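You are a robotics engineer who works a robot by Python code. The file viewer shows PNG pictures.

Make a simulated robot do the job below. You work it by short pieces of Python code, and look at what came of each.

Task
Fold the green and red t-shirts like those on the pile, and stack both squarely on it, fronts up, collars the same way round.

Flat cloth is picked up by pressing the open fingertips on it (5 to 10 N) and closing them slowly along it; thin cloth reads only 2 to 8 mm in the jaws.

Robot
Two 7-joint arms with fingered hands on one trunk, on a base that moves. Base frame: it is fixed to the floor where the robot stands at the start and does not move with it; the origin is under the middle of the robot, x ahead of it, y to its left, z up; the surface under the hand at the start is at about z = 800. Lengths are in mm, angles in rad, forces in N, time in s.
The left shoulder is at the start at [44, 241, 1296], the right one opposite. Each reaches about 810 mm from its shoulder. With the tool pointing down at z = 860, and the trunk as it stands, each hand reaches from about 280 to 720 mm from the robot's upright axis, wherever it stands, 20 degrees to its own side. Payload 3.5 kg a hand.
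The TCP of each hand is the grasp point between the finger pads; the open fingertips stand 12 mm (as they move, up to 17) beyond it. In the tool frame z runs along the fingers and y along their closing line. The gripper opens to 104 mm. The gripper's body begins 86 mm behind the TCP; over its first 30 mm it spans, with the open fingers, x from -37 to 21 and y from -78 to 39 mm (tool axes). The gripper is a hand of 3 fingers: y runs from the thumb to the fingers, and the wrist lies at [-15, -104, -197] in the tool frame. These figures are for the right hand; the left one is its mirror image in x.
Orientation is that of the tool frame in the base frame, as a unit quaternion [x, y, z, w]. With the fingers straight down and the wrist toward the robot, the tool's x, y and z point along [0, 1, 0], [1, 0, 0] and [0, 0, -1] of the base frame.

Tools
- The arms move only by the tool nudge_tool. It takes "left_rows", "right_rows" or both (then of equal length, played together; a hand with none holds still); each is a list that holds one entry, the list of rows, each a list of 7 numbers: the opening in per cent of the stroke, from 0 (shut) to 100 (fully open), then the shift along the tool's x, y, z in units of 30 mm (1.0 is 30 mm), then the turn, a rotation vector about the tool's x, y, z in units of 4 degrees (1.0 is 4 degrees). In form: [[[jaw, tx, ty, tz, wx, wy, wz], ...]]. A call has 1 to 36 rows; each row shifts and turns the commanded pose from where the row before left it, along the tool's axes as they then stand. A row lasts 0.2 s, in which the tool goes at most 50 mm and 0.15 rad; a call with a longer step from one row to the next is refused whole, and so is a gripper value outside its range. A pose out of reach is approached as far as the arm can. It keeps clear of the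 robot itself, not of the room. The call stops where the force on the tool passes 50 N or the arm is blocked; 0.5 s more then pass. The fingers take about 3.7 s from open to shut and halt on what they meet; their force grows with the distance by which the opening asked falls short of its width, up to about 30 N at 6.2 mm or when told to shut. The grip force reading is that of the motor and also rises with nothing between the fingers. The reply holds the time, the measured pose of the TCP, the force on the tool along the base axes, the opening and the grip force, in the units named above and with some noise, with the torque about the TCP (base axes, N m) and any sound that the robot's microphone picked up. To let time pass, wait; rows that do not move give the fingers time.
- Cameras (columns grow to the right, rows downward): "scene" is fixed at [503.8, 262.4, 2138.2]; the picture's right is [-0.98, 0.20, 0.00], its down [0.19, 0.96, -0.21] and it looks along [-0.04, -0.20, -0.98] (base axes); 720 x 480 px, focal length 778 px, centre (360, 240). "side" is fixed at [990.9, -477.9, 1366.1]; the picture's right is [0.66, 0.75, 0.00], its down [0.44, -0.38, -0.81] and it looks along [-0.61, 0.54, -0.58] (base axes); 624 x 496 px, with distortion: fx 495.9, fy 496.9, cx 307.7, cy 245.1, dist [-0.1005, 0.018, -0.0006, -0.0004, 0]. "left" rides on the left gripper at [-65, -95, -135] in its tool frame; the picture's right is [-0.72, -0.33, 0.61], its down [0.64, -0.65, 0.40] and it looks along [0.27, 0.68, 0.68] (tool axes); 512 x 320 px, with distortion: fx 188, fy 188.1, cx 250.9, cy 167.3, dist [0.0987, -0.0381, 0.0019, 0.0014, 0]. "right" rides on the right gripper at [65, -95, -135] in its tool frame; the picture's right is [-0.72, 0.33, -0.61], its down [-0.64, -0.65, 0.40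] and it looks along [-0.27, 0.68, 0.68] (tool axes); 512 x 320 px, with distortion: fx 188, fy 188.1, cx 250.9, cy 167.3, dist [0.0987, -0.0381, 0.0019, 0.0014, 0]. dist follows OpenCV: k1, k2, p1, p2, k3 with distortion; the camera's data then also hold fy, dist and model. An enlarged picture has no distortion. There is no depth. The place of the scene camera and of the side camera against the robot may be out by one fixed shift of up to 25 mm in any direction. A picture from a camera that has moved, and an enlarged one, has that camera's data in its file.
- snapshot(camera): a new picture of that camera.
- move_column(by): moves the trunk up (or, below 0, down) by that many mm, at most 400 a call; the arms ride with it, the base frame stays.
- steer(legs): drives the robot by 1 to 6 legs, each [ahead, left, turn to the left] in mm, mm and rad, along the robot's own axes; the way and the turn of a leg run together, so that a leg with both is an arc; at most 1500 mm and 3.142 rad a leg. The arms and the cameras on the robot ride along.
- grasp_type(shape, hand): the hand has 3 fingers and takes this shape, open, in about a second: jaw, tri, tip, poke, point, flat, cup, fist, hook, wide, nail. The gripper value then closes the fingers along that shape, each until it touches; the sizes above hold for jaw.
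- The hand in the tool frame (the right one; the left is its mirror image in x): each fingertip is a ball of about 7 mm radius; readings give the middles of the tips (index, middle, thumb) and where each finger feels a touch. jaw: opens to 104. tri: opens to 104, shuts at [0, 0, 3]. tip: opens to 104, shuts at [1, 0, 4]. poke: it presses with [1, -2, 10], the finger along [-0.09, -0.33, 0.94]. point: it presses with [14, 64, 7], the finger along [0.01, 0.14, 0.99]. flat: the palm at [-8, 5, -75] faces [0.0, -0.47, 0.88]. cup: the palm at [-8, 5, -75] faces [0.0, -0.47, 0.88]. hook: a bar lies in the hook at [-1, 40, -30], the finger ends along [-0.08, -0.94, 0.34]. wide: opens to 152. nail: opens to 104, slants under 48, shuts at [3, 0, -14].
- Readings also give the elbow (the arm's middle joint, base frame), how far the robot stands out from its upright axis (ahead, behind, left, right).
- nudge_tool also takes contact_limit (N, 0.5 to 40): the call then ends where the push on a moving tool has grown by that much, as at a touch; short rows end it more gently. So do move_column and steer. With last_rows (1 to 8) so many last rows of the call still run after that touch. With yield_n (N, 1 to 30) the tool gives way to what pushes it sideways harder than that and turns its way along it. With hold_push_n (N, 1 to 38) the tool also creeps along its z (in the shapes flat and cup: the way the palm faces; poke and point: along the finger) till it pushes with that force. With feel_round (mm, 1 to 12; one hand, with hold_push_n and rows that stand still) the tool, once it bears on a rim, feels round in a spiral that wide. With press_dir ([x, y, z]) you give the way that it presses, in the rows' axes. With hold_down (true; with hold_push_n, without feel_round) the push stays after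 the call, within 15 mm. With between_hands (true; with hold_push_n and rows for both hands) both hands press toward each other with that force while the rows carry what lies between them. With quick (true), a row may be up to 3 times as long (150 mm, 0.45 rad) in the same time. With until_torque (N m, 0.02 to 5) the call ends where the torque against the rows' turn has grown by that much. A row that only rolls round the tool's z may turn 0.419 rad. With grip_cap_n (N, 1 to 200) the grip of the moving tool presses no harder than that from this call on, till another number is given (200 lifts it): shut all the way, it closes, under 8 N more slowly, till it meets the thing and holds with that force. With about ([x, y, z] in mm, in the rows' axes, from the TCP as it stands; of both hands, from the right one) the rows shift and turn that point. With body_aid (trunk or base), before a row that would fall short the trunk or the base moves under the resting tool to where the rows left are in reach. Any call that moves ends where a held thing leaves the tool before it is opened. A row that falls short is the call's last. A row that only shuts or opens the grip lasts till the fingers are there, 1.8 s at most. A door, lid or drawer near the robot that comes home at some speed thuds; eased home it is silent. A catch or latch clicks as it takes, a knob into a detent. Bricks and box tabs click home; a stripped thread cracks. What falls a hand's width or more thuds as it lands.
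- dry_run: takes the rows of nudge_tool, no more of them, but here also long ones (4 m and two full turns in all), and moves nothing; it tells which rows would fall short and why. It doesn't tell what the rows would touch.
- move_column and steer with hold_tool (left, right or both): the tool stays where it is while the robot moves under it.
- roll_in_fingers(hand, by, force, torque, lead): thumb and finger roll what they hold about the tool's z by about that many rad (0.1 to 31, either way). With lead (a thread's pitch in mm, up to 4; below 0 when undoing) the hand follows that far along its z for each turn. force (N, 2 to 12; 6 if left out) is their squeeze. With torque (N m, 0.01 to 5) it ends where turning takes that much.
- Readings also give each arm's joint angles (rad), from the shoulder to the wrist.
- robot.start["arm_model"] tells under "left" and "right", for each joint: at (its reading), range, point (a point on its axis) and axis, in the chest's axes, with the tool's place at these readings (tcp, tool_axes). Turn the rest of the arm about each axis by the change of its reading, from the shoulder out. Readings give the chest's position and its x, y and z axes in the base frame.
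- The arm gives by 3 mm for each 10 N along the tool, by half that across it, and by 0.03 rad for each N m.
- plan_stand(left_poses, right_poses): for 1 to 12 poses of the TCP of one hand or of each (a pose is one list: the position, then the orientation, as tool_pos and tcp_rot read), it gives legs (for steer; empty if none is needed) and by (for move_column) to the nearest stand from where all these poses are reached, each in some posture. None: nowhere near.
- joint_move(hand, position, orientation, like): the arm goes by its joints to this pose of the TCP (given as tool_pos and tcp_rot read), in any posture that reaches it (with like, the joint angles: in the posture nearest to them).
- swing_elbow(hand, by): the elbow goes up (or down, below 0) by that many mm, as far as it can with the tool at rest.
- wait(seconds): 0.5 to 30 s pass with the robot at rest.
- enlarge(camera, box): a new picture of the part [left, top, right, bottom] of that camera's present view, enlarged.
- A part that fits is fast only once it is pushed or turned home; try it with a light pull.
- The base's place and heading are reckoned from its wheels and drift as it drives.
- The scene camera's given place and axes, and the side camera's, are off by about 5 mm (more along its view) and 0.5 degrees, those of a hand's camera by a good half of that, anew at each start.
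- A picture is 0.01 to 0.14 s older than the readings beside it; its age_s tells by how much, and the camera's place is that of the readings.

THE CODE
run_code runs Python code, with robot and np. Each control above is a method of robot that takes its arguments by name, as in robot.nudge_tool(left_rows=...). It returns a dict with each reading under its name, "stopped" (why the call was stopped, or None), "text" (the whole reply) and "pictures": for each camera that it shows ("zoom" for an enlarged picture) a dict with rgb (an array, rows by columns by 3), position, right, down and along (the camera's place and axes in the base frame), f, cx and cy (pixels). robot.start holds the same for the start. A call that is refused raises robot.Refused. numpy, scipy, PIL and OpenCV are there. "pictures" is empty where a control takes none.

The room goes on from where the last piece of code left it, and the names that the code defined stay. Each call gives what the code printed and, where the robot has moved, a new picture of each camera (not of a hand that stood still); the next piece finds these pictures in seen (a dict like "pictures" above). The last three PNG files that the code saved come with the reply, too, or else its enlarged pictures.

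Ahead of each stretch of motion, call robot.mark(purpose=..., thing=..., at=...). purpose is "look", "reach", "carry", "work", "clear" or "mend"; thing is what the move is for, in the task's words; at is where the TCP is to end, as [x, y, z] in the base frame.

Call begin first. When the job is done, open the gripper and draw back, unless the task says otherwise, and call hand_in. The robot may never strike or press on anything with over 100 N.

Request:
begin()

```text
The code runs in /workdir/runs/start0.
time_s: 0.0
left_tool_pos: [402.0, 79.7, 1044.3]
left_tcp_rot: [0.707, 0.707, 0.0, 0.0]
left_ft_force: [0.0, 0.0, 0.0]
left_wrist_torque: [0.0, 0.0, 0.0]
left_gripper_width: 103.7
left_finger_force: 0.0
left_shape: jaw
left_fingertips: [[-5.8, 57.8, 3.8], [10.3, 58.9, 4.5], [-0.3, -59.2, 1.4]]
left_joint angles: [0.37, -0.119, -0.522, 2.269, -0.295, -2.007, 0.34]
left_elbow: [157.0, 191.0, 1020.0]
right_tool_pos: [412.3, -230.2, 1021.5]
right_tcp_rot: [0.707, 0.707, -0.001, -0.001]
right_ft_force: [0.0, 0.0, 0.0]
right_wrist_torque: [0.0, 0.0, 0.0]
right_gripper_width: 103.6
right_finger_force: 0.2
right_shape: jaw
right_fingertips: [[5.8, 58.3, 2.8], [-11.5, 59.3, 4.5], [-0.8, -59.0, 2.3]]
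right_joint angles: [0.34, 0.578, -0.312, 2.356, 0.393, -1.772, 0.62]
right_elbow: [140.0, -398.0, 1056.0]
trunk travel left (down, up): [-392.0, 362.0]
robot x, y, heading: [1.1, -0.8, 0.001]
stands out: [490.0, 240.0, 300.0, 470.0]
chest position: [23.7, 0.0, 1297.5]
chest axes: [[0.9978, 0.0, -0.0659], [0.0, 1.0, 0.0], [0.0659, 0.0, 0.9978]]
at 0 s; pictures: scene, right, left, side
```

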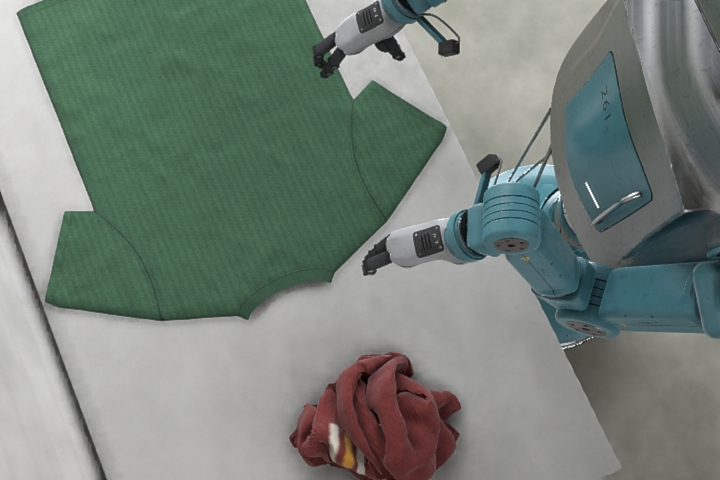

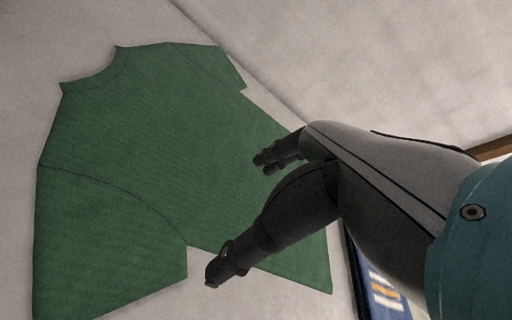

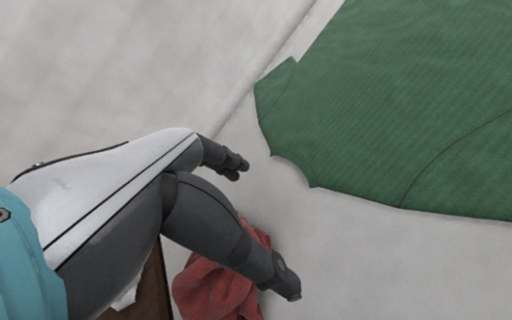

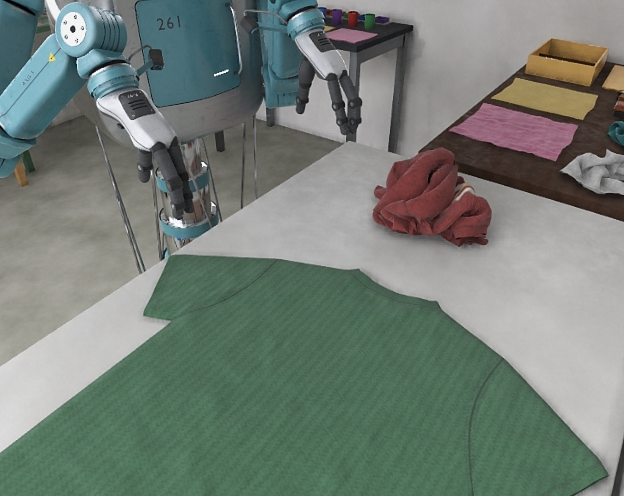

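```python
import numpy as np, json
from PIL import Image
s=robot.start
print(s.keys())
for k,v in s['pictures'].items():
    print(k,{a:(b if a!='rgb' else b.shape) for a,b in v.items()})
print(s['arm_model'])
print([m for m in dir(robot) if not m.startswith('_')])
r=robot.enlarge(camera='right',box=[312,180,472,320])
print(r['text'])
```

```text
dict_keys(['stopped', 'text', 'time_s', 'left_tool_pos', 'left_tcp_rot', 'left_ft_force', 'left_wrist_torque', 'left_gripper_width', 'left_finger_force', 'left_shape', 'left_fingertips', 'left_joint angles', 'left_elbow', 'right_tool_pos', 'right_tcp_rot', 'right_ft_force', 'right_wrist_torque', 'right_gripper_width', 'right_finger_force', 'right_shape', 'right_fingertips', 'right_joint angles', 'right_elbow', 'trunk travel left (down, up)', 'robot x, y, heading', 'stands out', 'chest position', 'chest axes', 'pictures', 'arm_model'])
scene {'position': array([ 503.8,  262.4, 2138.2]), 'right': array([-0.9802,  0.1981,  0.    ]), 'down': array([ 0.1939,  0.959 , -0.2065]), 'along': array([-0.0409, -0.2024, -0.9784]), 'f': 778.3, 'cx': 360.0, 'cy': 240.0, 'age_s': 0.078, 'rgb': (480, 720, 3)}
right {'position': array([ 317.4, -166.1, 1156.7]), 'right': array([ 0.3296, -0.7199,  0.6109]), 'down': array([-0.6539, -0.6407, -0.4023]), 'along': array([ 0.681 , -0.2669, -0.6819]), 'f': 188.0, 'cx': 250.9, 'cy': 167.3, 'fy': 188.1, 'dist': array([ 0.0987, -0.0381,  0.0019,  0.0014,  0.    ]), 'model': 'radial', 'age_s': 0.043, 'rgb': (320, 512, 3)}
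left {'position': array([ 308.2,   14.8, 1178.6]), 'right': array([-0.3259, -0.7191, -0.6138]), 'down': array([-0.6539,  0.6403, -0.4029]), 'along': array([ 0.6827,  0.27  , -0.6789]), 'f': 188.0, 'cx': 250.9, 'cy': 167.3, 'fy': 188.1, 'dist': array([ 0.0987, -0.0381,  0.0019,  0.0014,  0.    ]), 'model': 'radial', 'age_s': 0.031, 'rgb': (320, 512, 3)}
side {'position': array([ 990.9, -477.9, 1366.1]), 'right': array([0.6592, 0.7519, 0.    ]), 'down': array([ 0.4385, -0.3844, -0.8124]), 'along': array([-0.6109,  0.5356, -0.5831]), 'f': 495.9, 'cx': 307.7, 'cy': 245.1, 'fy': 496.9, 'dist': array([-0.1005,  0.018 , -0.0006, -0.0004,  0.    ]), 'model': 'radial', 'age_s': 0.073, 'rgb': (496, 624, 3)}
{'left': {'at': [0.37036, -0.11868, -0.52116, 2.26928, -0.29496, -2.00661, 0.33999], 'range': [[-1.15192, 2.96706], [-0.40143, 2.56563], [-2.56563, 2.56563], [0.03491, 2.51327], [-2.86234, 2.86234], [-2.00713, 2.00713], [-3.00197, 3.00197]], 'point': [[20.0, 173.5, 0.0], [20.0, 240.5, 0.0], [52.5, 229.8, -83.8], [151.0, 190.6, -268.6], [206.6, 151.9, -203.9], [276.9, 94.7, -37.8], [312.8, 94.7, -79.4]], 'axis': [[0.0, -1.0, 0.0], [0.9322, 0.0, 0.3619], [-0.3594, 0.1183, 0.9256], [-0.5012, -0.8612, -0.0845], [-0.3716, 0.3024, -0.8777], [-0.2525, -0.9427, -0.2179], [-0.653, -0.0002, 0.7574]], 'slides': [False, False, False, False, False, False, False], 'tcp': [394.1, 79.6, -227.7], 'tool_axes': [[-0.0001, 1.0, 0.0002], [0.9978, 0.0001, 0.0657], [0.0657, 0.0002, -0.9978]]}, 'right': {'at': [0.34104, 0.57805, -0.31276, 2.35619, 0.39305, -1.77203, 0.61994], 'range': [[-1.15192, 2.96706], [-0.40143, 2.56563], [-2.56563, 2.56563], [0.03491, 2.51327], [-2.86234, 2.86234], [-2.00713, 2.00713], [-3.00197, 3.00197]], 'point': [[20.0, -173.5, 0.0], [20.0, -240.5, 0.0], [45.3, -290.0, -71.4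], [131.9, -397.9, -233.5], [199.3, -353.1, -186.5], [289.4, -245.5, -59.4], [325.1, -245.4, -101.2]], 'axis': [[0.0, -1.0, 0.0], [-0.9424, 0.0, -0.3345], [0.2801, -0.5464, -0.7893], [0.1162, -0.7969, 0.5929], [0.4757, 0.5686, 0.6711], [0.4412, -0.8143, 0.3772], [0.6504, 0.0005, -0.7596]], 'slides': [False, False, False, False, False, False, False], 'tcp': [405.9, -230.2, -249.8], 'tool_axes': [[0.0001, 1.0, 0.0008], [0.9981, -0.0001, 0.0624], [0.0624, 0.0008, -0.9981]]}}
['Refused', 'start']
2.40 times; it has an f, cx and cy of its own
at 0 s; pictures: 002_zoom.png
```

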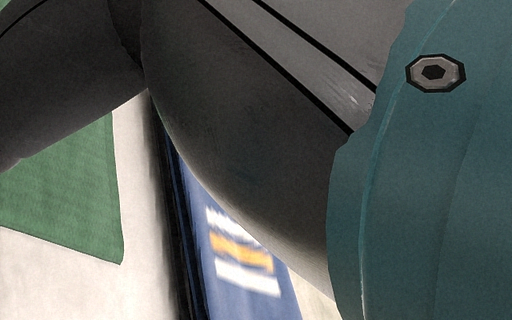

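```python
import cv2
def proj(cam,P):
    P=np.asarray(P,float); d=P-cam['position']
    X=d@cam['right'];Y=d@cam['down'];Z=d@cam['along']
    x=X/Z;y=Y/Z
    if 'dist' in cam and cam['dist'] is not None:
        k1,k2,p1,p2,k3=cam['dist']; r2=x*x+y*y
        g=1+k1*r2+k2*r2**2+k3*r2**3
        bad=r2>(2.6 if k1>0 else 1.0)
        x,y=x*g+2*p1*x*y+p2*(r2+2*x*x), y*g+p1*(r2+2*y*y)+2*p2*x*y
        x=np.where(bad,1e3,x)
    u=cam['cx']+cam['f']*x; v=cam['cy']+cam.get('fy',cam['f'])*y
    u=np.where(Z>1,u,-1e4)
    return np.stack([u,v],-1)
def ray(cam,uv):
    uv=np.asarray(uv,float)
    xd=(uv[...,0]-cam['cx'])/cam['f']; yd=(uv[...,1]-cam['cy'])/cam.get('fy',cam['f'])
    x,y=xd.copy(),yd.copy()
    if 'dist' in cam and cam['dist'] is not None:
        k1,k2,p1,p2,k3=cam['dist']
        for i in range(40):
            r2=x*x+y*y; g=1+k1*r2+k2*r2**2+k3*r2**3
            x=(xd-2*p1*x*y-p2*(r2+2*x*x))/g; y=(yd-p1*(r2+2*y*y)-2*p2*x*y)/g
    d=x[...,None]*cam['right']+y[...,None]*cam['down']+cam['along']
    return d/np.linalg.norm(d,axis=-1,keepdims=True)
def onz(cam,uv,z=800):
    d=ray(cam,uv); t=(z-cam['position'][2])/d[...,2]
    return cam['position']+d*t[...,None]
def tri(cams,uvs):
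    A=np.zeros((3,3));b=np.zeros(3)
    for c,uv in zip(cams,uvs):
        d=ray(c,np.array(uv,float));M=np.eye(3)-np.outer(d,d);A+=M;b+=M@c['position']
    p=np.linalg.solve(A,b)
    return p,[np.linalg.norm(np.cross(p-c['position'],ray(c,np.array(uv,float)))) for c,uv in zip(cams,uvs)]
def ortho(cam,xr=(150,1200),yr=(-1100,800),z=800,s=2.0,grid=True,step=100):
    # picture up = +x, left = +y
    xs=np.arange(xr[1],xr[0],-s);ys=np.arange(yr[1],yr[0],-s)
    X,Y=np.meshgrid(xs,ys,indexing='ij')
    uv=proj(cam,np.stack([X,Y,np.full_like(X,z)],-1)).astype(np.float32)
    im=cv2.remap(np.ascontiguousarray(cam['rgb']),uv[...,0],uv[...,1],cv2.INTER_CUBIC)
    if grid:
        ov=im.copy()
        for x in range(int(np.ceil(xr[0]/step))*step,int(xr[1]),step):
            r=int(round((xr[1]-x)/s));cv2.line(ov,(0,r),(im.shape[1],r),(255,255,0),1)
        for y in range(int(np.ceil(yr[0]/step))*step,int(yr[1]),step):
            c=int(round((yr[1]-y)/s));cv2.line(ov,(c,0),(c,im.shape[0]),(255,255,0),1)
        im=cv2.addWeighted(im,0.75,ov,0.25,0)
        for x in range(int(np.ceil(xr[0]/step))*step,int(xr[1]),step):
            r=int(round((xr[1]-x)/s));cv2.putText(im,str(x),(2,r-2),0,0.38,(0,255,255),1)
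        for y in range(int(np.ceil(yr[0]/step))*step,int(yr[1]),step):
            c=int(round((yr[1]-y)/s));cv2.putText(im,str(y),(c+2,12),0,0.38,(0,255,255),1)
    return im
def save(im,n): Image.fromarray(im).save(n)
P=robot.start['pictures']
save(ortho(P['scene']),'o1.png');save(ortho(P['side']),'o2.png');save(ortho(P['right']),'o3.png')
```

```text
at 0 s; pictures: o1.png, o2.png, o3.png
```

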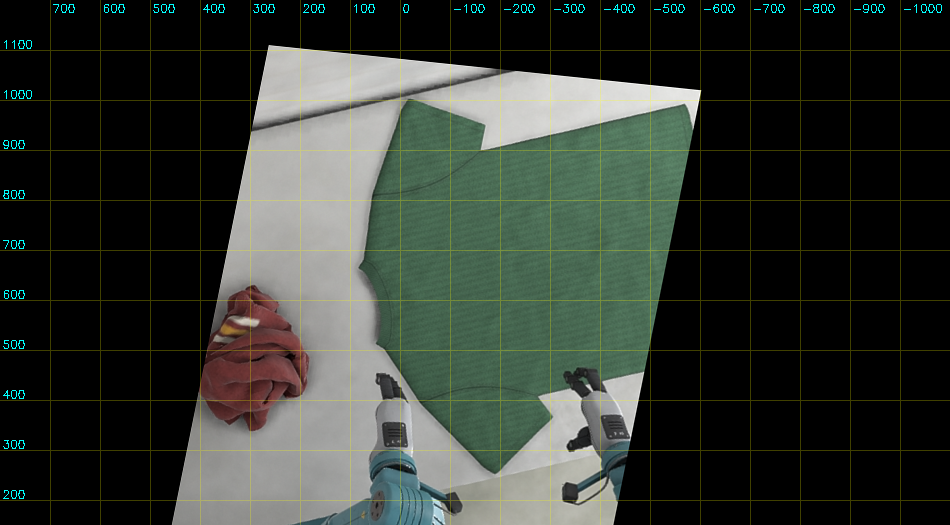

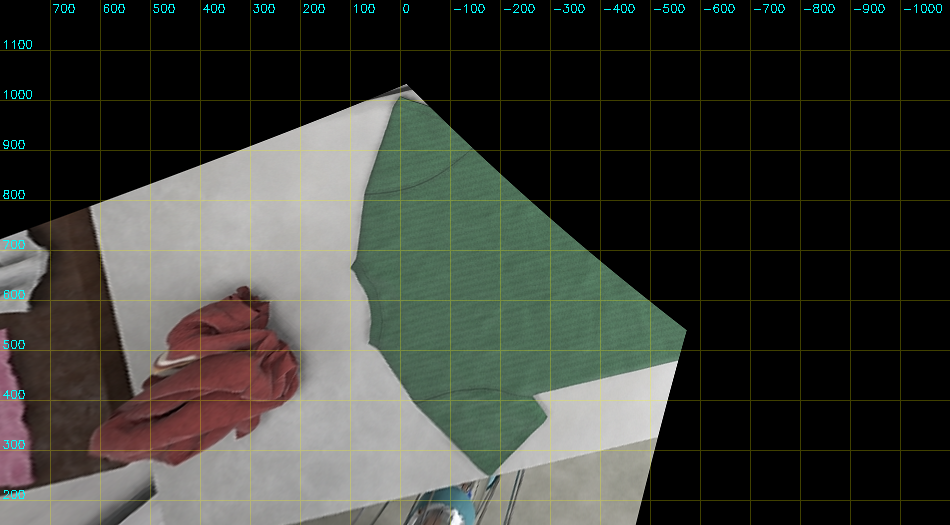

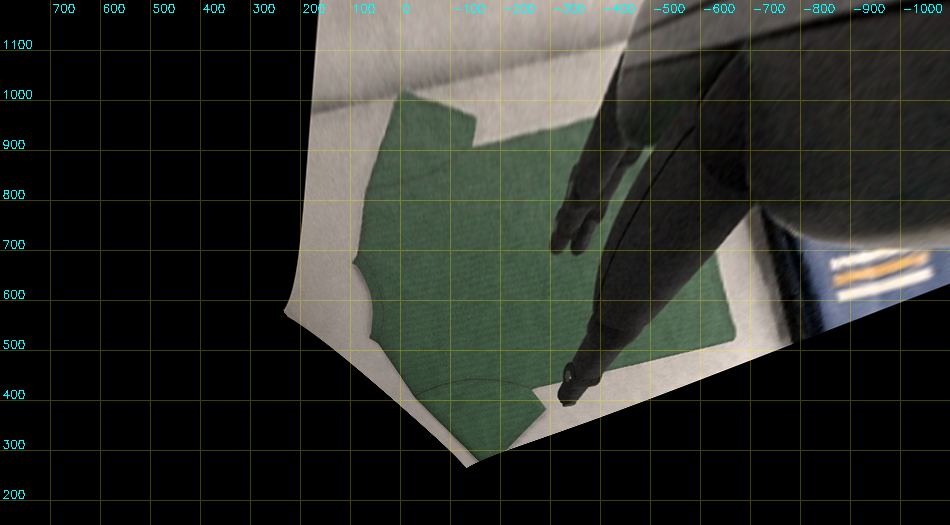

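```python
a=robot.enlarge(camera='scene',box=[220,240,370,340]); zc=a['pictures']['zoom']
b=robot.enlarge(camera='scene',box=[270,340,480,480]); zr=b['pictures']['zoom']
c=robot.enlarge(camera='side',box=[340,130,520,330]); zs=c['pictures']['zoom']
for p in ([1000,-15,800],[950,-100,800],[900,-100,800],[850,-100,800],[800,-100,800]):
    try:
        r=robot.plan_stand(left_poses=[p+[0.707,0.707,0,0]]); print(p,r['text'])
    except Exception as e: print(p,e)
```

```text
[1000, -15, 800] legs: [[150.0, -150.0, 0.0], [0.0, 0.0, -1.047]]
by: -100.0
[950, -100, 800] legs: [[150.0, -150.0, 0.0], [0.0, 0.0, -1.047]]
by: -100.0
[900, -100, 800] legs: [[150.0, -150.0, 0.0], [0.0, 0.0, -1.047]]
by: -100.0
[850, -100, 800] legs: [[150.0, -225.0, 0.0], [0.0, 0.0, -0.524]]
by: -100.0
[800, -100, 800] legs: [[75.0, -75.0, 0.0], [0.0, 0.0, -0.524]]
by: -200.0
at 0 s; pictures: scene, side, 003_zoom.png, 004_zoom.png, 005_zoom.png
```

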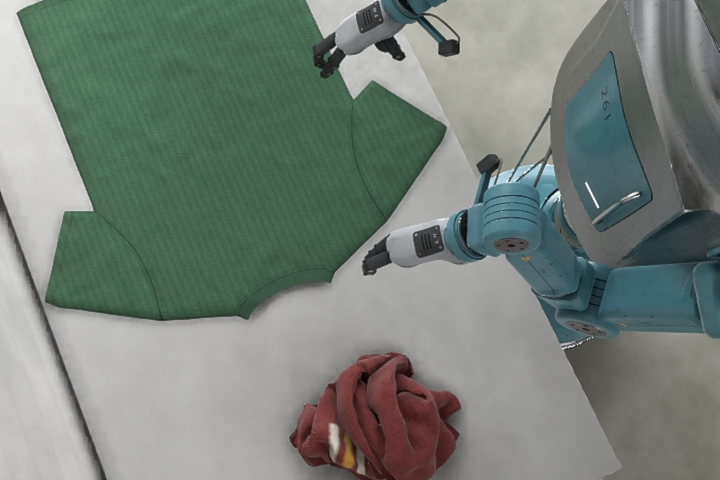

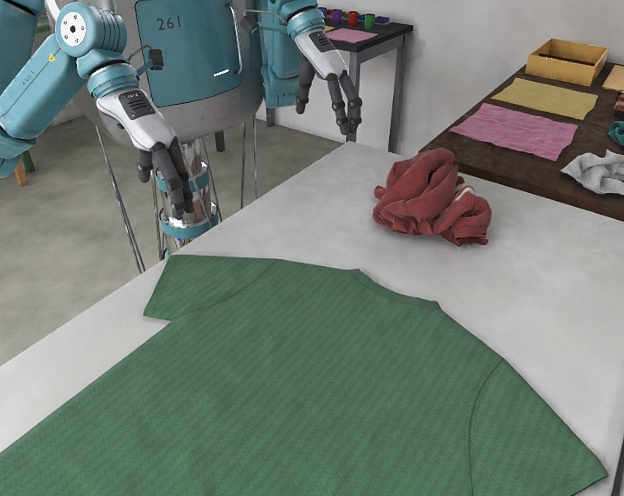

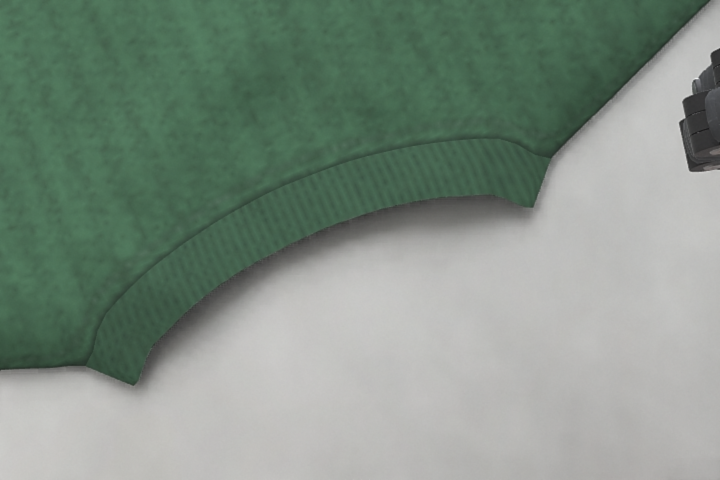

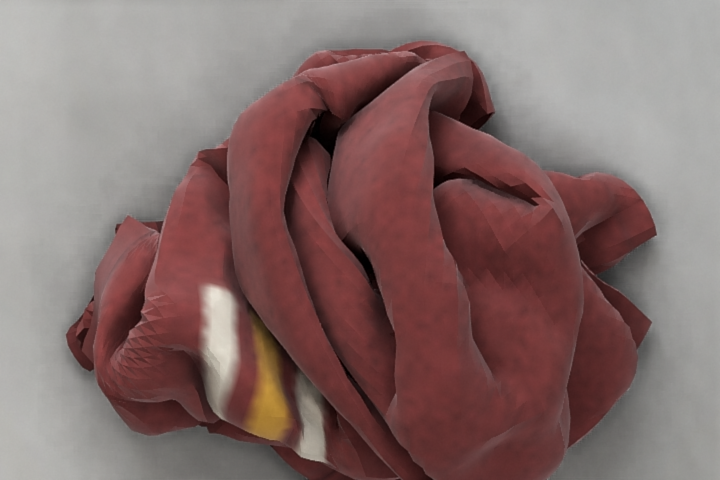

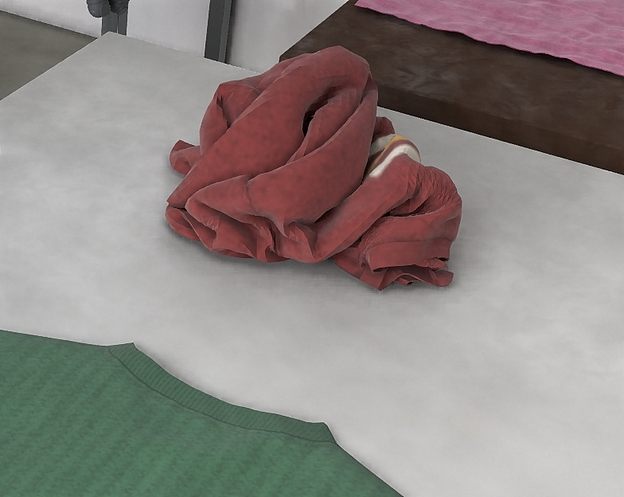

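```python
sc=P['scene'];sd=P['side']
np.set_printoptions(precision=1,suppress=True,linewidth=160)
for n,uv in dict(e1=(420,66),e2=(470,165),e3=(560,345),corner=(622,468),b1=(0,192),b2=(107,479),nsleeve_top=(446,126),nsleeve_bot=(373,80),narmpit=(353,99),nsh=(387,218),ncol=(331,282),fcol=(248,319),fsh=(160,320),fsl_top=(46,301),fsl_bot=(65,211),farm=(93,211),fhem=(17,12)).items():
    print(n,onz(sc,np.array(uv,float)))
for n,uv in dict(e1=(0,365),e2=(200,237),corner=(347,142),l2=(624,222),nsleeve_top=(171,255),nsleeve_bot=(144,315),narmpit=(168,321),ncol=(360,269),fcol=(437,302),fsl_top=(608,475)).items():
    print('side',n,onz(sd,np.array(uv,float)))
for n,(a,b) in dict(corner=((622,468),(347,142)),nst=((446,126),(171,255)),nsb=((373,80),(144,315)),ncol=((331,282),(360,269)),fcol=((248,319),(437,302)),fst=((46,301),(608,475))).items():
    print(n,tri([sc,sd],[a,b]))
print(onz(P['right'],np.array([332,294.])))
```

```text
e1 [ 274.4 -314.   800. ]
e2 [ 227.2 -110.1  800. ]
e3 [149.2 233.  800. ]
corner [ 99.3 449.5 800. ]
b1 [1058.8 -227.   800. ]
b2 [937. 298. 800.]
nsleeve_top [ 253.1 -190.6  800. ]
nsleeve_bot [ 364.9 -304.1  800. ]
narmpit [ 408.2 -275.   800. ]
nsh [393.2 -43.9 800. ]
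ncol [512.   48.7 800. ]
fcol [664.3  83.5 800. ]
fsh [812.9  55.3 800. ]
fsl_top [1001.3  -16.3  800. ]
fsl_bot [ 949.6 -169.4  800. ]
farm [ 901.  -159.6  800. ]
fhem [ 991.1 -569.5  800. ]
side e1 [ 324.7 -513.5  800. ]
side e2 [ 234.  -102.5  800. ]
side corner [101.8 446.5 800. ]
side l2 [789.8 619.8 800. ]
side nsleeve_top [ 249.4 -176.6  800. ]
side nsleeve_bot [ 368.2 -292.1  800. ]
side narmpit [ 407.  -268.4  800. ]
side ncol [517.7  64.8 800. ]
side fcol [667.4  98.2 800. ]
side fsl_top [1007.9    0.4  800. ]
corner (array([ 98.7, 449.8, 798. ]), [np.float64(0.021254963041737643), np.float64(0.021254963041751757)])
nst (array([ 257.5, -183.9,  809.5]), [np.float64(4.120150714588911), np.float64(4.120150714588794)])
nsb (array([ 368.7, -297.1,  805.1]), [np.float64(5.380341571314965), np.float64(5.380341571314971)])
ncol (array([517.6,  54.2, 807.3]), [np.float64(7.069558581404873), np.float64(7.069558581404748)])
fcol (array([667.7,  87.2, 808. ]), [np.float64(5.115125232972436), np.float64(5.115125232972442)])
fst (array([1002.5,  -12.5,  811.9]), [np.float64(5.508320325160637), np.float64(5.50832032516065)])
[ 522.8 -670.2  800. ]
at 0 s; pictures: none, as the robot has not moved
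```

```python
from scipy.spatial.transform import Rotation as Ro, Slerp
from scipy.optimize import least_squares
from scipy.interpolate import PchipInterpolator, CubicSpline
TH=0.2254
RT=Ro.from_euler('z',TH).as_matrix()
def W(p): return np.asarray(p,float)@RT.T      # table frame -> base frame
def T(p): return np.asarray(p,float)@RT        # base frame -> table frame
R0=np.array([[0,1,0],[1,0,0],[0,0,-1.]]).T
def ori(yaw=0,pitch=0,roll=0):
    # in table frame; pitch>0: fingers lean along tool y (away from wrist); roll about closing line
    return Ro.from_euler('z',yaw,degrees=True).as_matrix()@Ro.from_euler('y',-pitch,degrees=True).as_matrix()@Ro.from_euler('x',roll,degrees=True).as_matrix()@R0
def camT(c):
    d=dict(c)
    for k in('position','right','down','along'): d[k]=T(c[k])
    return d
last=dict(robot.start)
def upd(r):
    for k,v in r.items():
        if k!='pictures': last[k]=v
    return r
def pose(h): return T(last[h+'_tool_pos']), RT.T@Ro.from_quat(last[h+'_tcp_rot']).as_matrix()
def ypr(R):
    e=Ro.from_matrix(R@R0.T).as_euler('ZYX',degrees=True); return np.array([e[0],-e[1],e[2]])
def base():
    x,y,h=last['robot x, y, heading']; return np.r_[T([x,y,0])[:2],h-TH]
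def show(r=None):
    if r is not None: print('stopped:',r['stopped'])
    for h in('left','right'):
        p,R=pose(h); print(h,p,'ypr',ypr(R),'F',T(last[h+'_ft_force']),'w',last[h+'_gripper_width'],'gf',last[h+'_finger_force'],'elbow',T(last[h+'_elbow']))
    b=base();print('t',last['time_s'],'base',b[:2],round(np.degrees(b[2]),2),'chest',T(last['chest position']),np.round(last['chest axes'][0],3).tolist())
def torows(p0,Ra,ps,Rs,js):
    rows=[];p=np.array(p0,float);R=Ra
    for q,S,j in zip(ps,Rs,js):
        t=R.T@(q-p)/30; w=np.degrees(Ro.from_matrix(R.T@S).as_rotvec())/4
        rows.append([float(np.clip(j,0,100))]+[float(x) for x in t]+[float(x) for x in w]); p=np.array(q,float);R=S
    return rows
AM=robot.start['arm_model']
def fk(h,q):
    m=AM[h];R=np.eye(3);t=np.zeros(3);pts=[]
    for i in range(7):
        a=np.array(m['axis'][i]);a=a/np.linalg.norm(a);p=np.array(m['point'][i])
        pts.append(R@p+t)
        Ri=Ro.from_rotvec(a*(q[i]-m['at'][i])).as_matrix()
        t=R@(p-Ri@p)+t;R=R@Ri
    return R@np.array(m['tcp'])+t, R@np.array(m['tool_axes']).T, np.array(pts)
def chestT():
    return T(last['chest position']), RT.T@np.array(last['chest axes']).T
def ik(h,p,R,ch=None,q0=None,tries=1):
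    c,C=ch if ch is not None else chestT()
    pl=C.T@(np.asarray(p,float)-c);Rl=C.T@R
    lo,hi=np.array(AM[h]['range']).T
    q0=np.array(last[h+'_joint angles'] if q0 is None else q0)
    best=None;rng=np.random.default_rng(0)
    for k in range(tries):
        qs=np.clip(q0 if k==0 else q0+rng.normal(0,.7,7),lo+1e-3,hi-1e-3)
        def f(q):
            a,B,_=fk(h,q);return np.r_[a-pl,200*Ro.from_matrix(B.T@Rl).as_rotvec(),0.3*(q-q0)]
        s=least_squares(f,qs,bounds=(lo,hi),max_nfev=60)
        e=np.linalg.norm(s.fun[:6])
        if best is None or e<best[0]: best=(e,s.x)
        if e<1:break
    return best[0],best[1],fk(h,best[1])[2]@C.T+c
def handcam(h,p,R):
    c0=P[h];p0=np.array(robot.start[h+'_tool_pos']);Ra=Ro.from_quat(robot.start[h+'_tcp_rot']).as_matrix()
    d=dict(c0);d['position']=np.asarray(p,float)+R@Ra.T@(c0['position']-p0)
    for k in('right','down','along'): d[k]=R@Ra.T@c0[k]
    return d
show()
pile=np.array([[230,-830,850],[230,-1110,850],[600,-1110,850],[600,-830,850.]])
for p,o in [([400,-760,1100],(-55,0,0)),([330,-820,1100],(-50,0,0)),([330,-850,1080],(-60,-10,0)),([380,-850,1080],(-70,-15,0))]:
    c=handcam('right',p,ori(*o));print(p,o,c['position'],proj(c,pile).round().tolist())
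    ch=(np.array([23.7,-430,1297.5]),np.array(last['chest axes']).T)
    print(ik('right',p,ori(*o),ch)[:2])
```

```text
left [ 409.6  -12.2 1044.3] ypr [-12.9  -0.    0. ] F [0. 0. 0.] w 103.7 gf 0.0 elbow [ 195.7  151.1 1020. ]
right [ 350.4 -316.5 1021.5] ypr [-12.9  -0.2   0. ] F [0. 0. 0.] w 103.6 gf 0.2 elbow [  47.5 -419.2 1056. ]
t 0.0 base [ 0.9 -1. ] -12.86 chest [  23.1   -5.3 1297.5] [0.998, 0.0, -0.066]
[400, -760, 1100] (-55, 0, 0) [ 397.9 -645.2 1234.9] [[228.0, 317.0], [302.0, 245.0], [251.0, 136.0], [166.0, 142.0]]
(np.float64(0.004971231147293487), array([ 1.4,  1.1, -1.3,  2.3,  0.9, -2. ,  2. ]))
[330, -820, 1100] (-50, 0, 0) [ 317.9 -705.8 1234.9] [[181.0, 303.0], [281.0, 241.0], [238.0, 125.0], [137.0, 115.0]]
(np.float64(8.868090788488809), array([ 0.9,  1.5, -0.8,  2.5,  1. , -1.8,  1.8]))
[330, -850, 1080] (-60, -10, 0) [ 350.3 -757.  1229.4] [[191.0, 280.0], [288.0, 209.0], [233.0, 86.0], [110.0, 89.0]]
(np.float64(0.001178685889301151), array([ 0.1,  1.2,  0.2,  2.4,  0.9, -2. ,  1.6]))
[380, -850, 1080] (-70, -15, 0) [ 420.7 -774.4 1235. ] [[220.0, 285.0], [300.0, 200.0], [230.0, 79.0], [106.0, 113.0]]
(np.float64(0.0017036855853692367), array([ 0.6,  1.2, -0.3,  2.1,  1. , -2. ,  1.7]))
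at 0 s; pictures: none, as the robot has not moved
```

```python
np.set_printoptions(precision=2,suppress=True,linewidth=160)
for p,o in [([280,-850,1090],(-70,-12,0)),([250,-880,1090],(-65,-15,0)),([250,-880,1070],(-70,-20,0)),([220,-880,1070],(-65,-20,0)),([230,-900,1060],(-65,-20,0))]:
    c=handcam('right',p,ori(*o));print(p,o,c['position'],proj(c,pile).round().tolist())
    ch=(np.array([23.7,-445,1297.5]),np.array(last['chest axes']).T)
    e,q,pts=ik('right',p,ori(*o),ch);print(round(e,1),q,pts[3])
```

```text
[280, -850, 1090] (-70, -12, 0) [ 317.95 -766.86 1241.79] [[187.0, 246.0], [275.0, 174.0], [202.0, 52.0], [64.0, 68.0]]
3.0 [-0.29  1.35  0.51  2.51  1.14 -2.01  1.93] [  48.25 -982.62 1236.84]
[250, -880, 1090] (-65, -15, 0) [ 283.96 -801.15 1244.99] [[165.0, 237.0], [270.0, 172.0], [205.0, 41.0], [59.0, 45.0]]
2.0 [-0.6   1.13  0.93  2.51  1.12 -2.01  1.58] [  -8.96 -968.46 1201.38]
[250, -880, 1070] (-70, -20, 0) [ 295.4  -817.31 1229.38] [[176.0, 228.0], [279.0, 157.0], [200.0, 12.0], [43.0, 31.0]]
0.0 [-0.55  1.08  0.84  2.46  1.11 -2.01  1.62] [ -11.32 -962.25 1185.69]
[220, -880, 1070] (-65, -20, 0) [ 259.76 -813.59 1229.38] [[166.0, 212.0], [277.0, 153.0], [210.0, 7.0], [56.0, 9.0]]
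4.1 [-0.66  0.98  0.99  2.51  1.13 -2.01  1.46] [ -41.96 -949.7  1174.99]
[230, -900, 1060] (-65, -20, 0) [ 269.76 -833.59 1219.38] [[157.0, 224.0], [276.0, 159.0], [205.0, 7.0], [41.0, 11.0]]
0.0 [-0.58  0.93  0.93  2.45  1.03 -2.01  1.36] [ -39.9  -941.94 1158.04]
at 0 s; pictures: none, as the robot has not moved
```

```python
jawcmd={'left':100.,'right':100.}
def plan(left=None,right=None,v=40,w=0.12,n=None,ease=True,start=None,lin=False):
    ways={h:x for h,x in(('left',left),('right',right)) if x is not None}
    full={}
    for h,x in ways.items():
        p,R=(start[h] if start and h in start else pose(h)); L=[(p,R,jawcmd[h])]
        for wp in x:
            L.append((L[-1][0] if wp[0] is None else np.array(wp[0],float),L[-1][1] if (len(wp)<2 or wp[1] is None) else wp[1],L[-1][2] if (len(wp)<3 or wp[2] is None) else wp[2]))
        full[h]=L
    m=len(next(iter(full.values())));assert all(len(L)==m for L in full.values())
    seg=np.array([max(max(np.linalg.norm(L[i+1][0]-L[i][0])/v,Ro.from_matrix(L[i][1].T@L[i+1][1]).magnitude()/w,0.05) for L in full.values()) for i in range(m-1)])
    S=np.r_[0,np.cumsum(seg)]
    N=n or max(2,int(np.ceil(S[-1]+(2 if ease else 0))))
    while True:
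        sp=np.ones(N)
        if ease and N>=4: sp[0]=sp[-1]=0.35; sp[1]=sp[-2]=0.75
        s=np.cumsum(sp)/sp.sum()*S[-1]; s[-1]=S[-1]; s=np.minimum(s,S[-1])
        out={};poses={}
        for h,L in full.items():
            pp=np.array([a[0] for a in L])
            ps=np.stack([np.interp(s,S,pp[:,k]) for k in range(3)],1) if lin else PchipInterpolator(S,pp)(s)
            Rs=Slerp(S,Ro.from_matrix(np.array([a[1] for a in L])))(s).as_matrix()
            js=np.interp(s,S,[a[2] for a in L])
            out[h]=torows(L[0][0],L[0][1],ps,Rs,js);poses[h]=(ps,Rs,js)
        ok=all(np.linalg.norm(r[1:4])*30<49.5 and np.radians(np.linalg.norm(r[4:])*4)<0.148 for h in out for r in out[h])
        if ok: return out,poses
        N+=1
def dry(out):
    r=robot.dry_run(**{h+'_rows':[x[:36]] for h,x in out.items()}); print('DRY:',r['text'][:900]); return r
def run(out,**kw):
    N=len(next(iter(out.values())))
    for i in range(0,N,36):
        r=upd(robot.nudge_tool(**{h+'_rows':[x[i:i+36]] for h,x in out.items()},**kw))
        for h,x in out.items(): jawcmd[h]=x[min(N,i+36)-1][0]
        if r['stopped']: break
    return r
def go(left=None,right=None,v=40,w=0.12,n=None,ease=True,lin=False,**kw):
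    out,_=plan(left,right,v,w,n,ease,lin=lin); return run(out,**kw)
def mark(purpose,thing,at): robot.mark(purpose=purpose,thing=thing,at=[float(x) for x in W(at)])
def drive(x,y,hd=0,**kw):
    b=base(); d=np.array([x,y])-b[:2]; dh=np.radians(hd)-b[2]
    # a leg with a turn is an arc: undo that
    c,s=np.cos(b[2]),np.sin(b[2]); l=np.array([c*d[0]+s*d[1],-s*d[0]+c*d[1]])
    if abs(dh)>1e-4:
        V=np.array([[np.sin(dh),-(1-np.cos(dh))],[1-np.cos(dh),np.sin(dh)]])/dh; l=np.linalg.solve(V,l)
    return upd(robot.steer(legs=[[float(l[0]),float(l[1]),float(dh)]],**kw))
mark('look','pile of folded t-shirts',[240,-890,1070])
r=drive(0,-445,0); print(r['text']); show(r)
out,_=plan(right=[([240,-890,1070],ori(-66,-19))]); dry(out)
```

```text
time_s: 3.0
left_tool_pos: [473.2, -262.0, 1044.3]
left_tcp_rot: [0.621, 0.784, 0.0, 0.0]
left_ft_force: [-0.1, -0.3, 0.0]
left_wrist_torque: [0.02, -0.01, 0.02]
left_gripper_width: 103.7
left_finger_force: 0.0
left_shape: jaw
left_fingertips: [[-5.8, 57.8, 3.8], [10.3, 58.9, 4.5], [-0.3, -59.2, 1.4]]
left_joint angles: [0.37, -0.119, -0.522, 2.269, -0.295, -2.007, 0.34]
left_elbow: [209.0, -209.0, 1020.0]
right_tool_pos: [553.8, -561.4, 1021.3]
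right_tcp_rot: [0.621, 0.784, -0.001, -0.002]
right_ft_force: [0.1, 0.3, 0.1]
right_wrist_torque: [-0.07, -0.01, -0.04]
right_gripper_width: 103.6
right_finger_force: 0.2
right_shape: jaw
right_fingertips: [[5.8, 58.3, 2.8], [-11.5, 59.3, 4.5], [-0.8, -59.0, 2.3]]
right_joint angles: [0.34, 0.578, -0.312, 2.356, 0.393, -1.772, 0.62]
right_elbow: [327.0, -786.0, 1056.0]
trunk travel left (down, up): [-392.0, 362.0]
robot x, y, heading: [96.9, -434.3, 0.237]
stands out: [490.0, 240.0, 300.0, 470.0]
chest position: [123.1, -425.9, 1297.5]
chest axes: [[0.9716, 0.2274, -0.066], [-0.2278, 0.9737, 0.0005], [0.0643, 0.0145, 0.9978]]
stopped: None
left [ 402.67 -361.13 1044.3 ] ypr [ 0.32 -0.    0.  ] F [-0.16 -0.27  0.  ] w 103.7 gf 0.0 elbow [ 157.   -250.42 1020.  ]
right [ 414.32 -670.97 1021.3 ] ypr [ 0.32 -0.23  0.11] F [0.16 0.27 0.1 ] w 103.6 gf 0.2 elbow [ 143.06 -839.2  1056.  ]
t 3.0 base [  -2.62 -444.97] 0.66 chest [  24.8  -442.64 1297.5 ] [0.972, 0.227, -0.066]
DRY: right hand would fall short: row 5, 6 (row 5: joint 4 at its end (1 is at the shoulder); short by 9.0 mm and 0.035 rad; another posture of the arm reaches the last pose; with body_aid the robot looks for a place from which the rows are in reach)
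right fingertips at the last pose, as now bent (base frame): [[469.0, -853.0, 1049.0], [456.0, -864.0, 1048.0], [398.0, -768.0, 1088.0]]
at 3 s; pictures: scene, right, left, side
```

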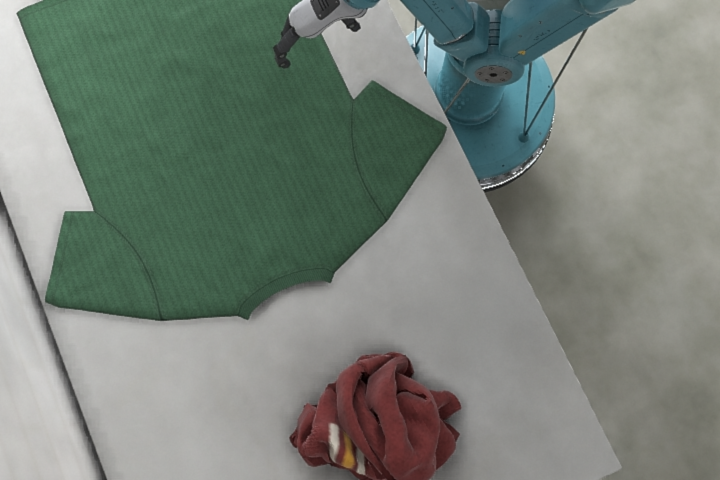

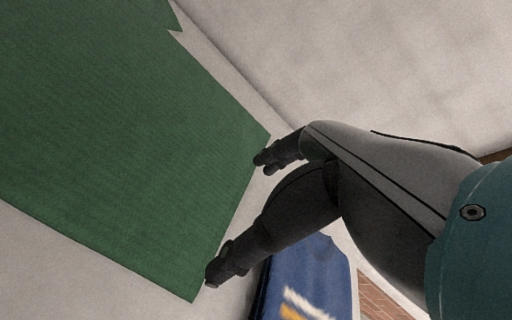

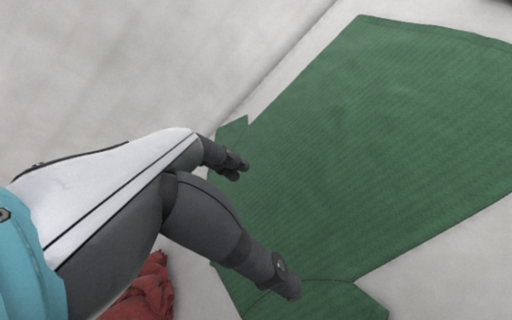

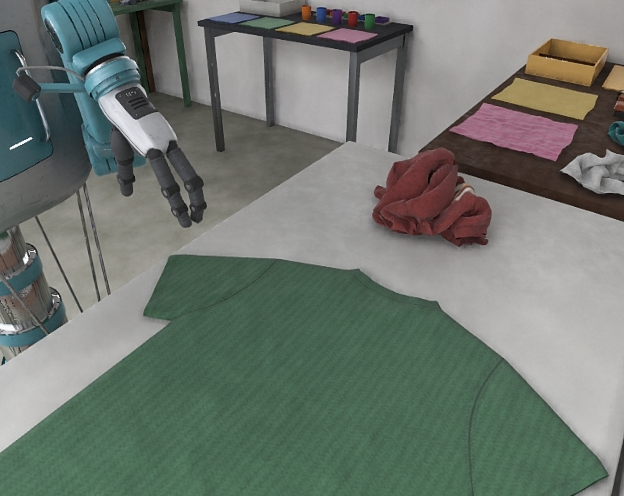

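```python
S1={k:camT(v) for k,v in seen.items()}
out,_=plan(right=[([290,-900,1070],ori(-70,-17))]); r=dry(out)
if 'fall short' not in r['text']:
    mark('look','pile of folded t-shirts',[290,-900,1070])
    r=run(out); show(r)
```

```text
DRY: every row is in reach
right fingertips at the last pose, as now bent (base frame): [[518.0, -854.0, 1051.0], [504.0, -864.0, 1049.0], [452.0, -764.0, 1086.0]]
stopped: None
left [ 402.67 -361.13 1044.5 ] ypr [ 0.32 -0.    0.  ] F [-0.19 -0.37  0.4 ] w 103.7 gf 0.0 elbow [ 156.78 -251.4  1020.  ]
right [ 289.94 -899.76 1070.8 ] ypr [-70.11 -17.07   0.23] F [ 0.67  1.59 -0.2 ] w 103.7 gf 0.1 elbow [  21.51 -962.14 1182.  ]
t 6.1 base [  -2.61 -445.38] 0.66 chest [  24.75 -442.42 1298.  ] [0.972, 0.228, -0.066]
at 6 s; pictures: scene, right, side
```

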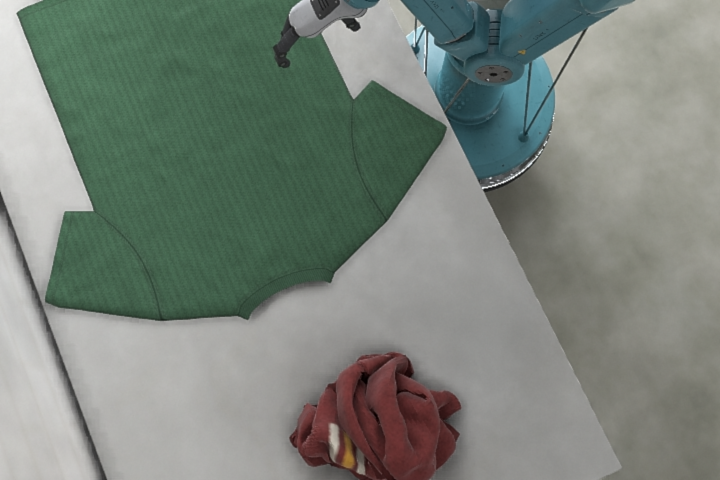

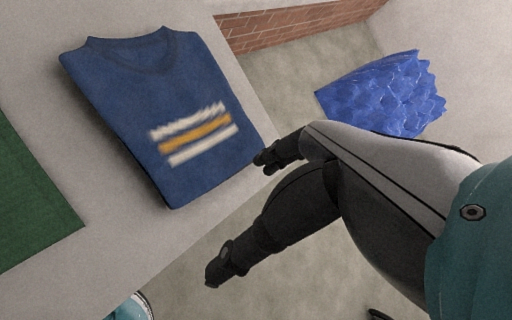

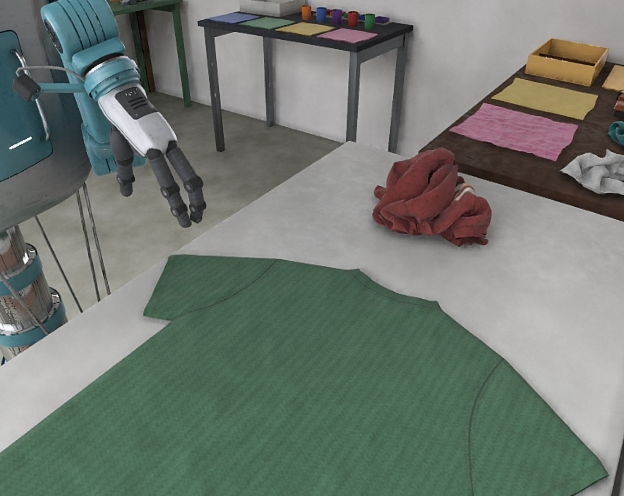

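```python
S2={k:camT(v) for k,v in seen.items()}
z1=camT(robot.enlarge(camera='right',box=[10,10,330,220])['pictures']['zoom'])
z2=camT(robot.enlarge(camera='right',box=[40,30,200,130])['pictures']['zoom'])
z3=camT(robot.enlarge(camera='right',box=[90,120,250,220])['pictures']['zoom'])
def up(c,k=2): return cv2.resize(c['rgb'],None,fx=k,fy=k,interpolation=cv2.INTER_CUBIC)
def bright(im,g=0.6): return (255*(im/255.)**g).astype(np.uint8)
save(bright(up(z1)),'a.png');save(bright(np.vstack([up(z2),up(z3)])),'b.png');save(bright(up(S1['right'])),'c.png')
```

```text
at 6 s; pictures: a.png, b.png, c.png
```

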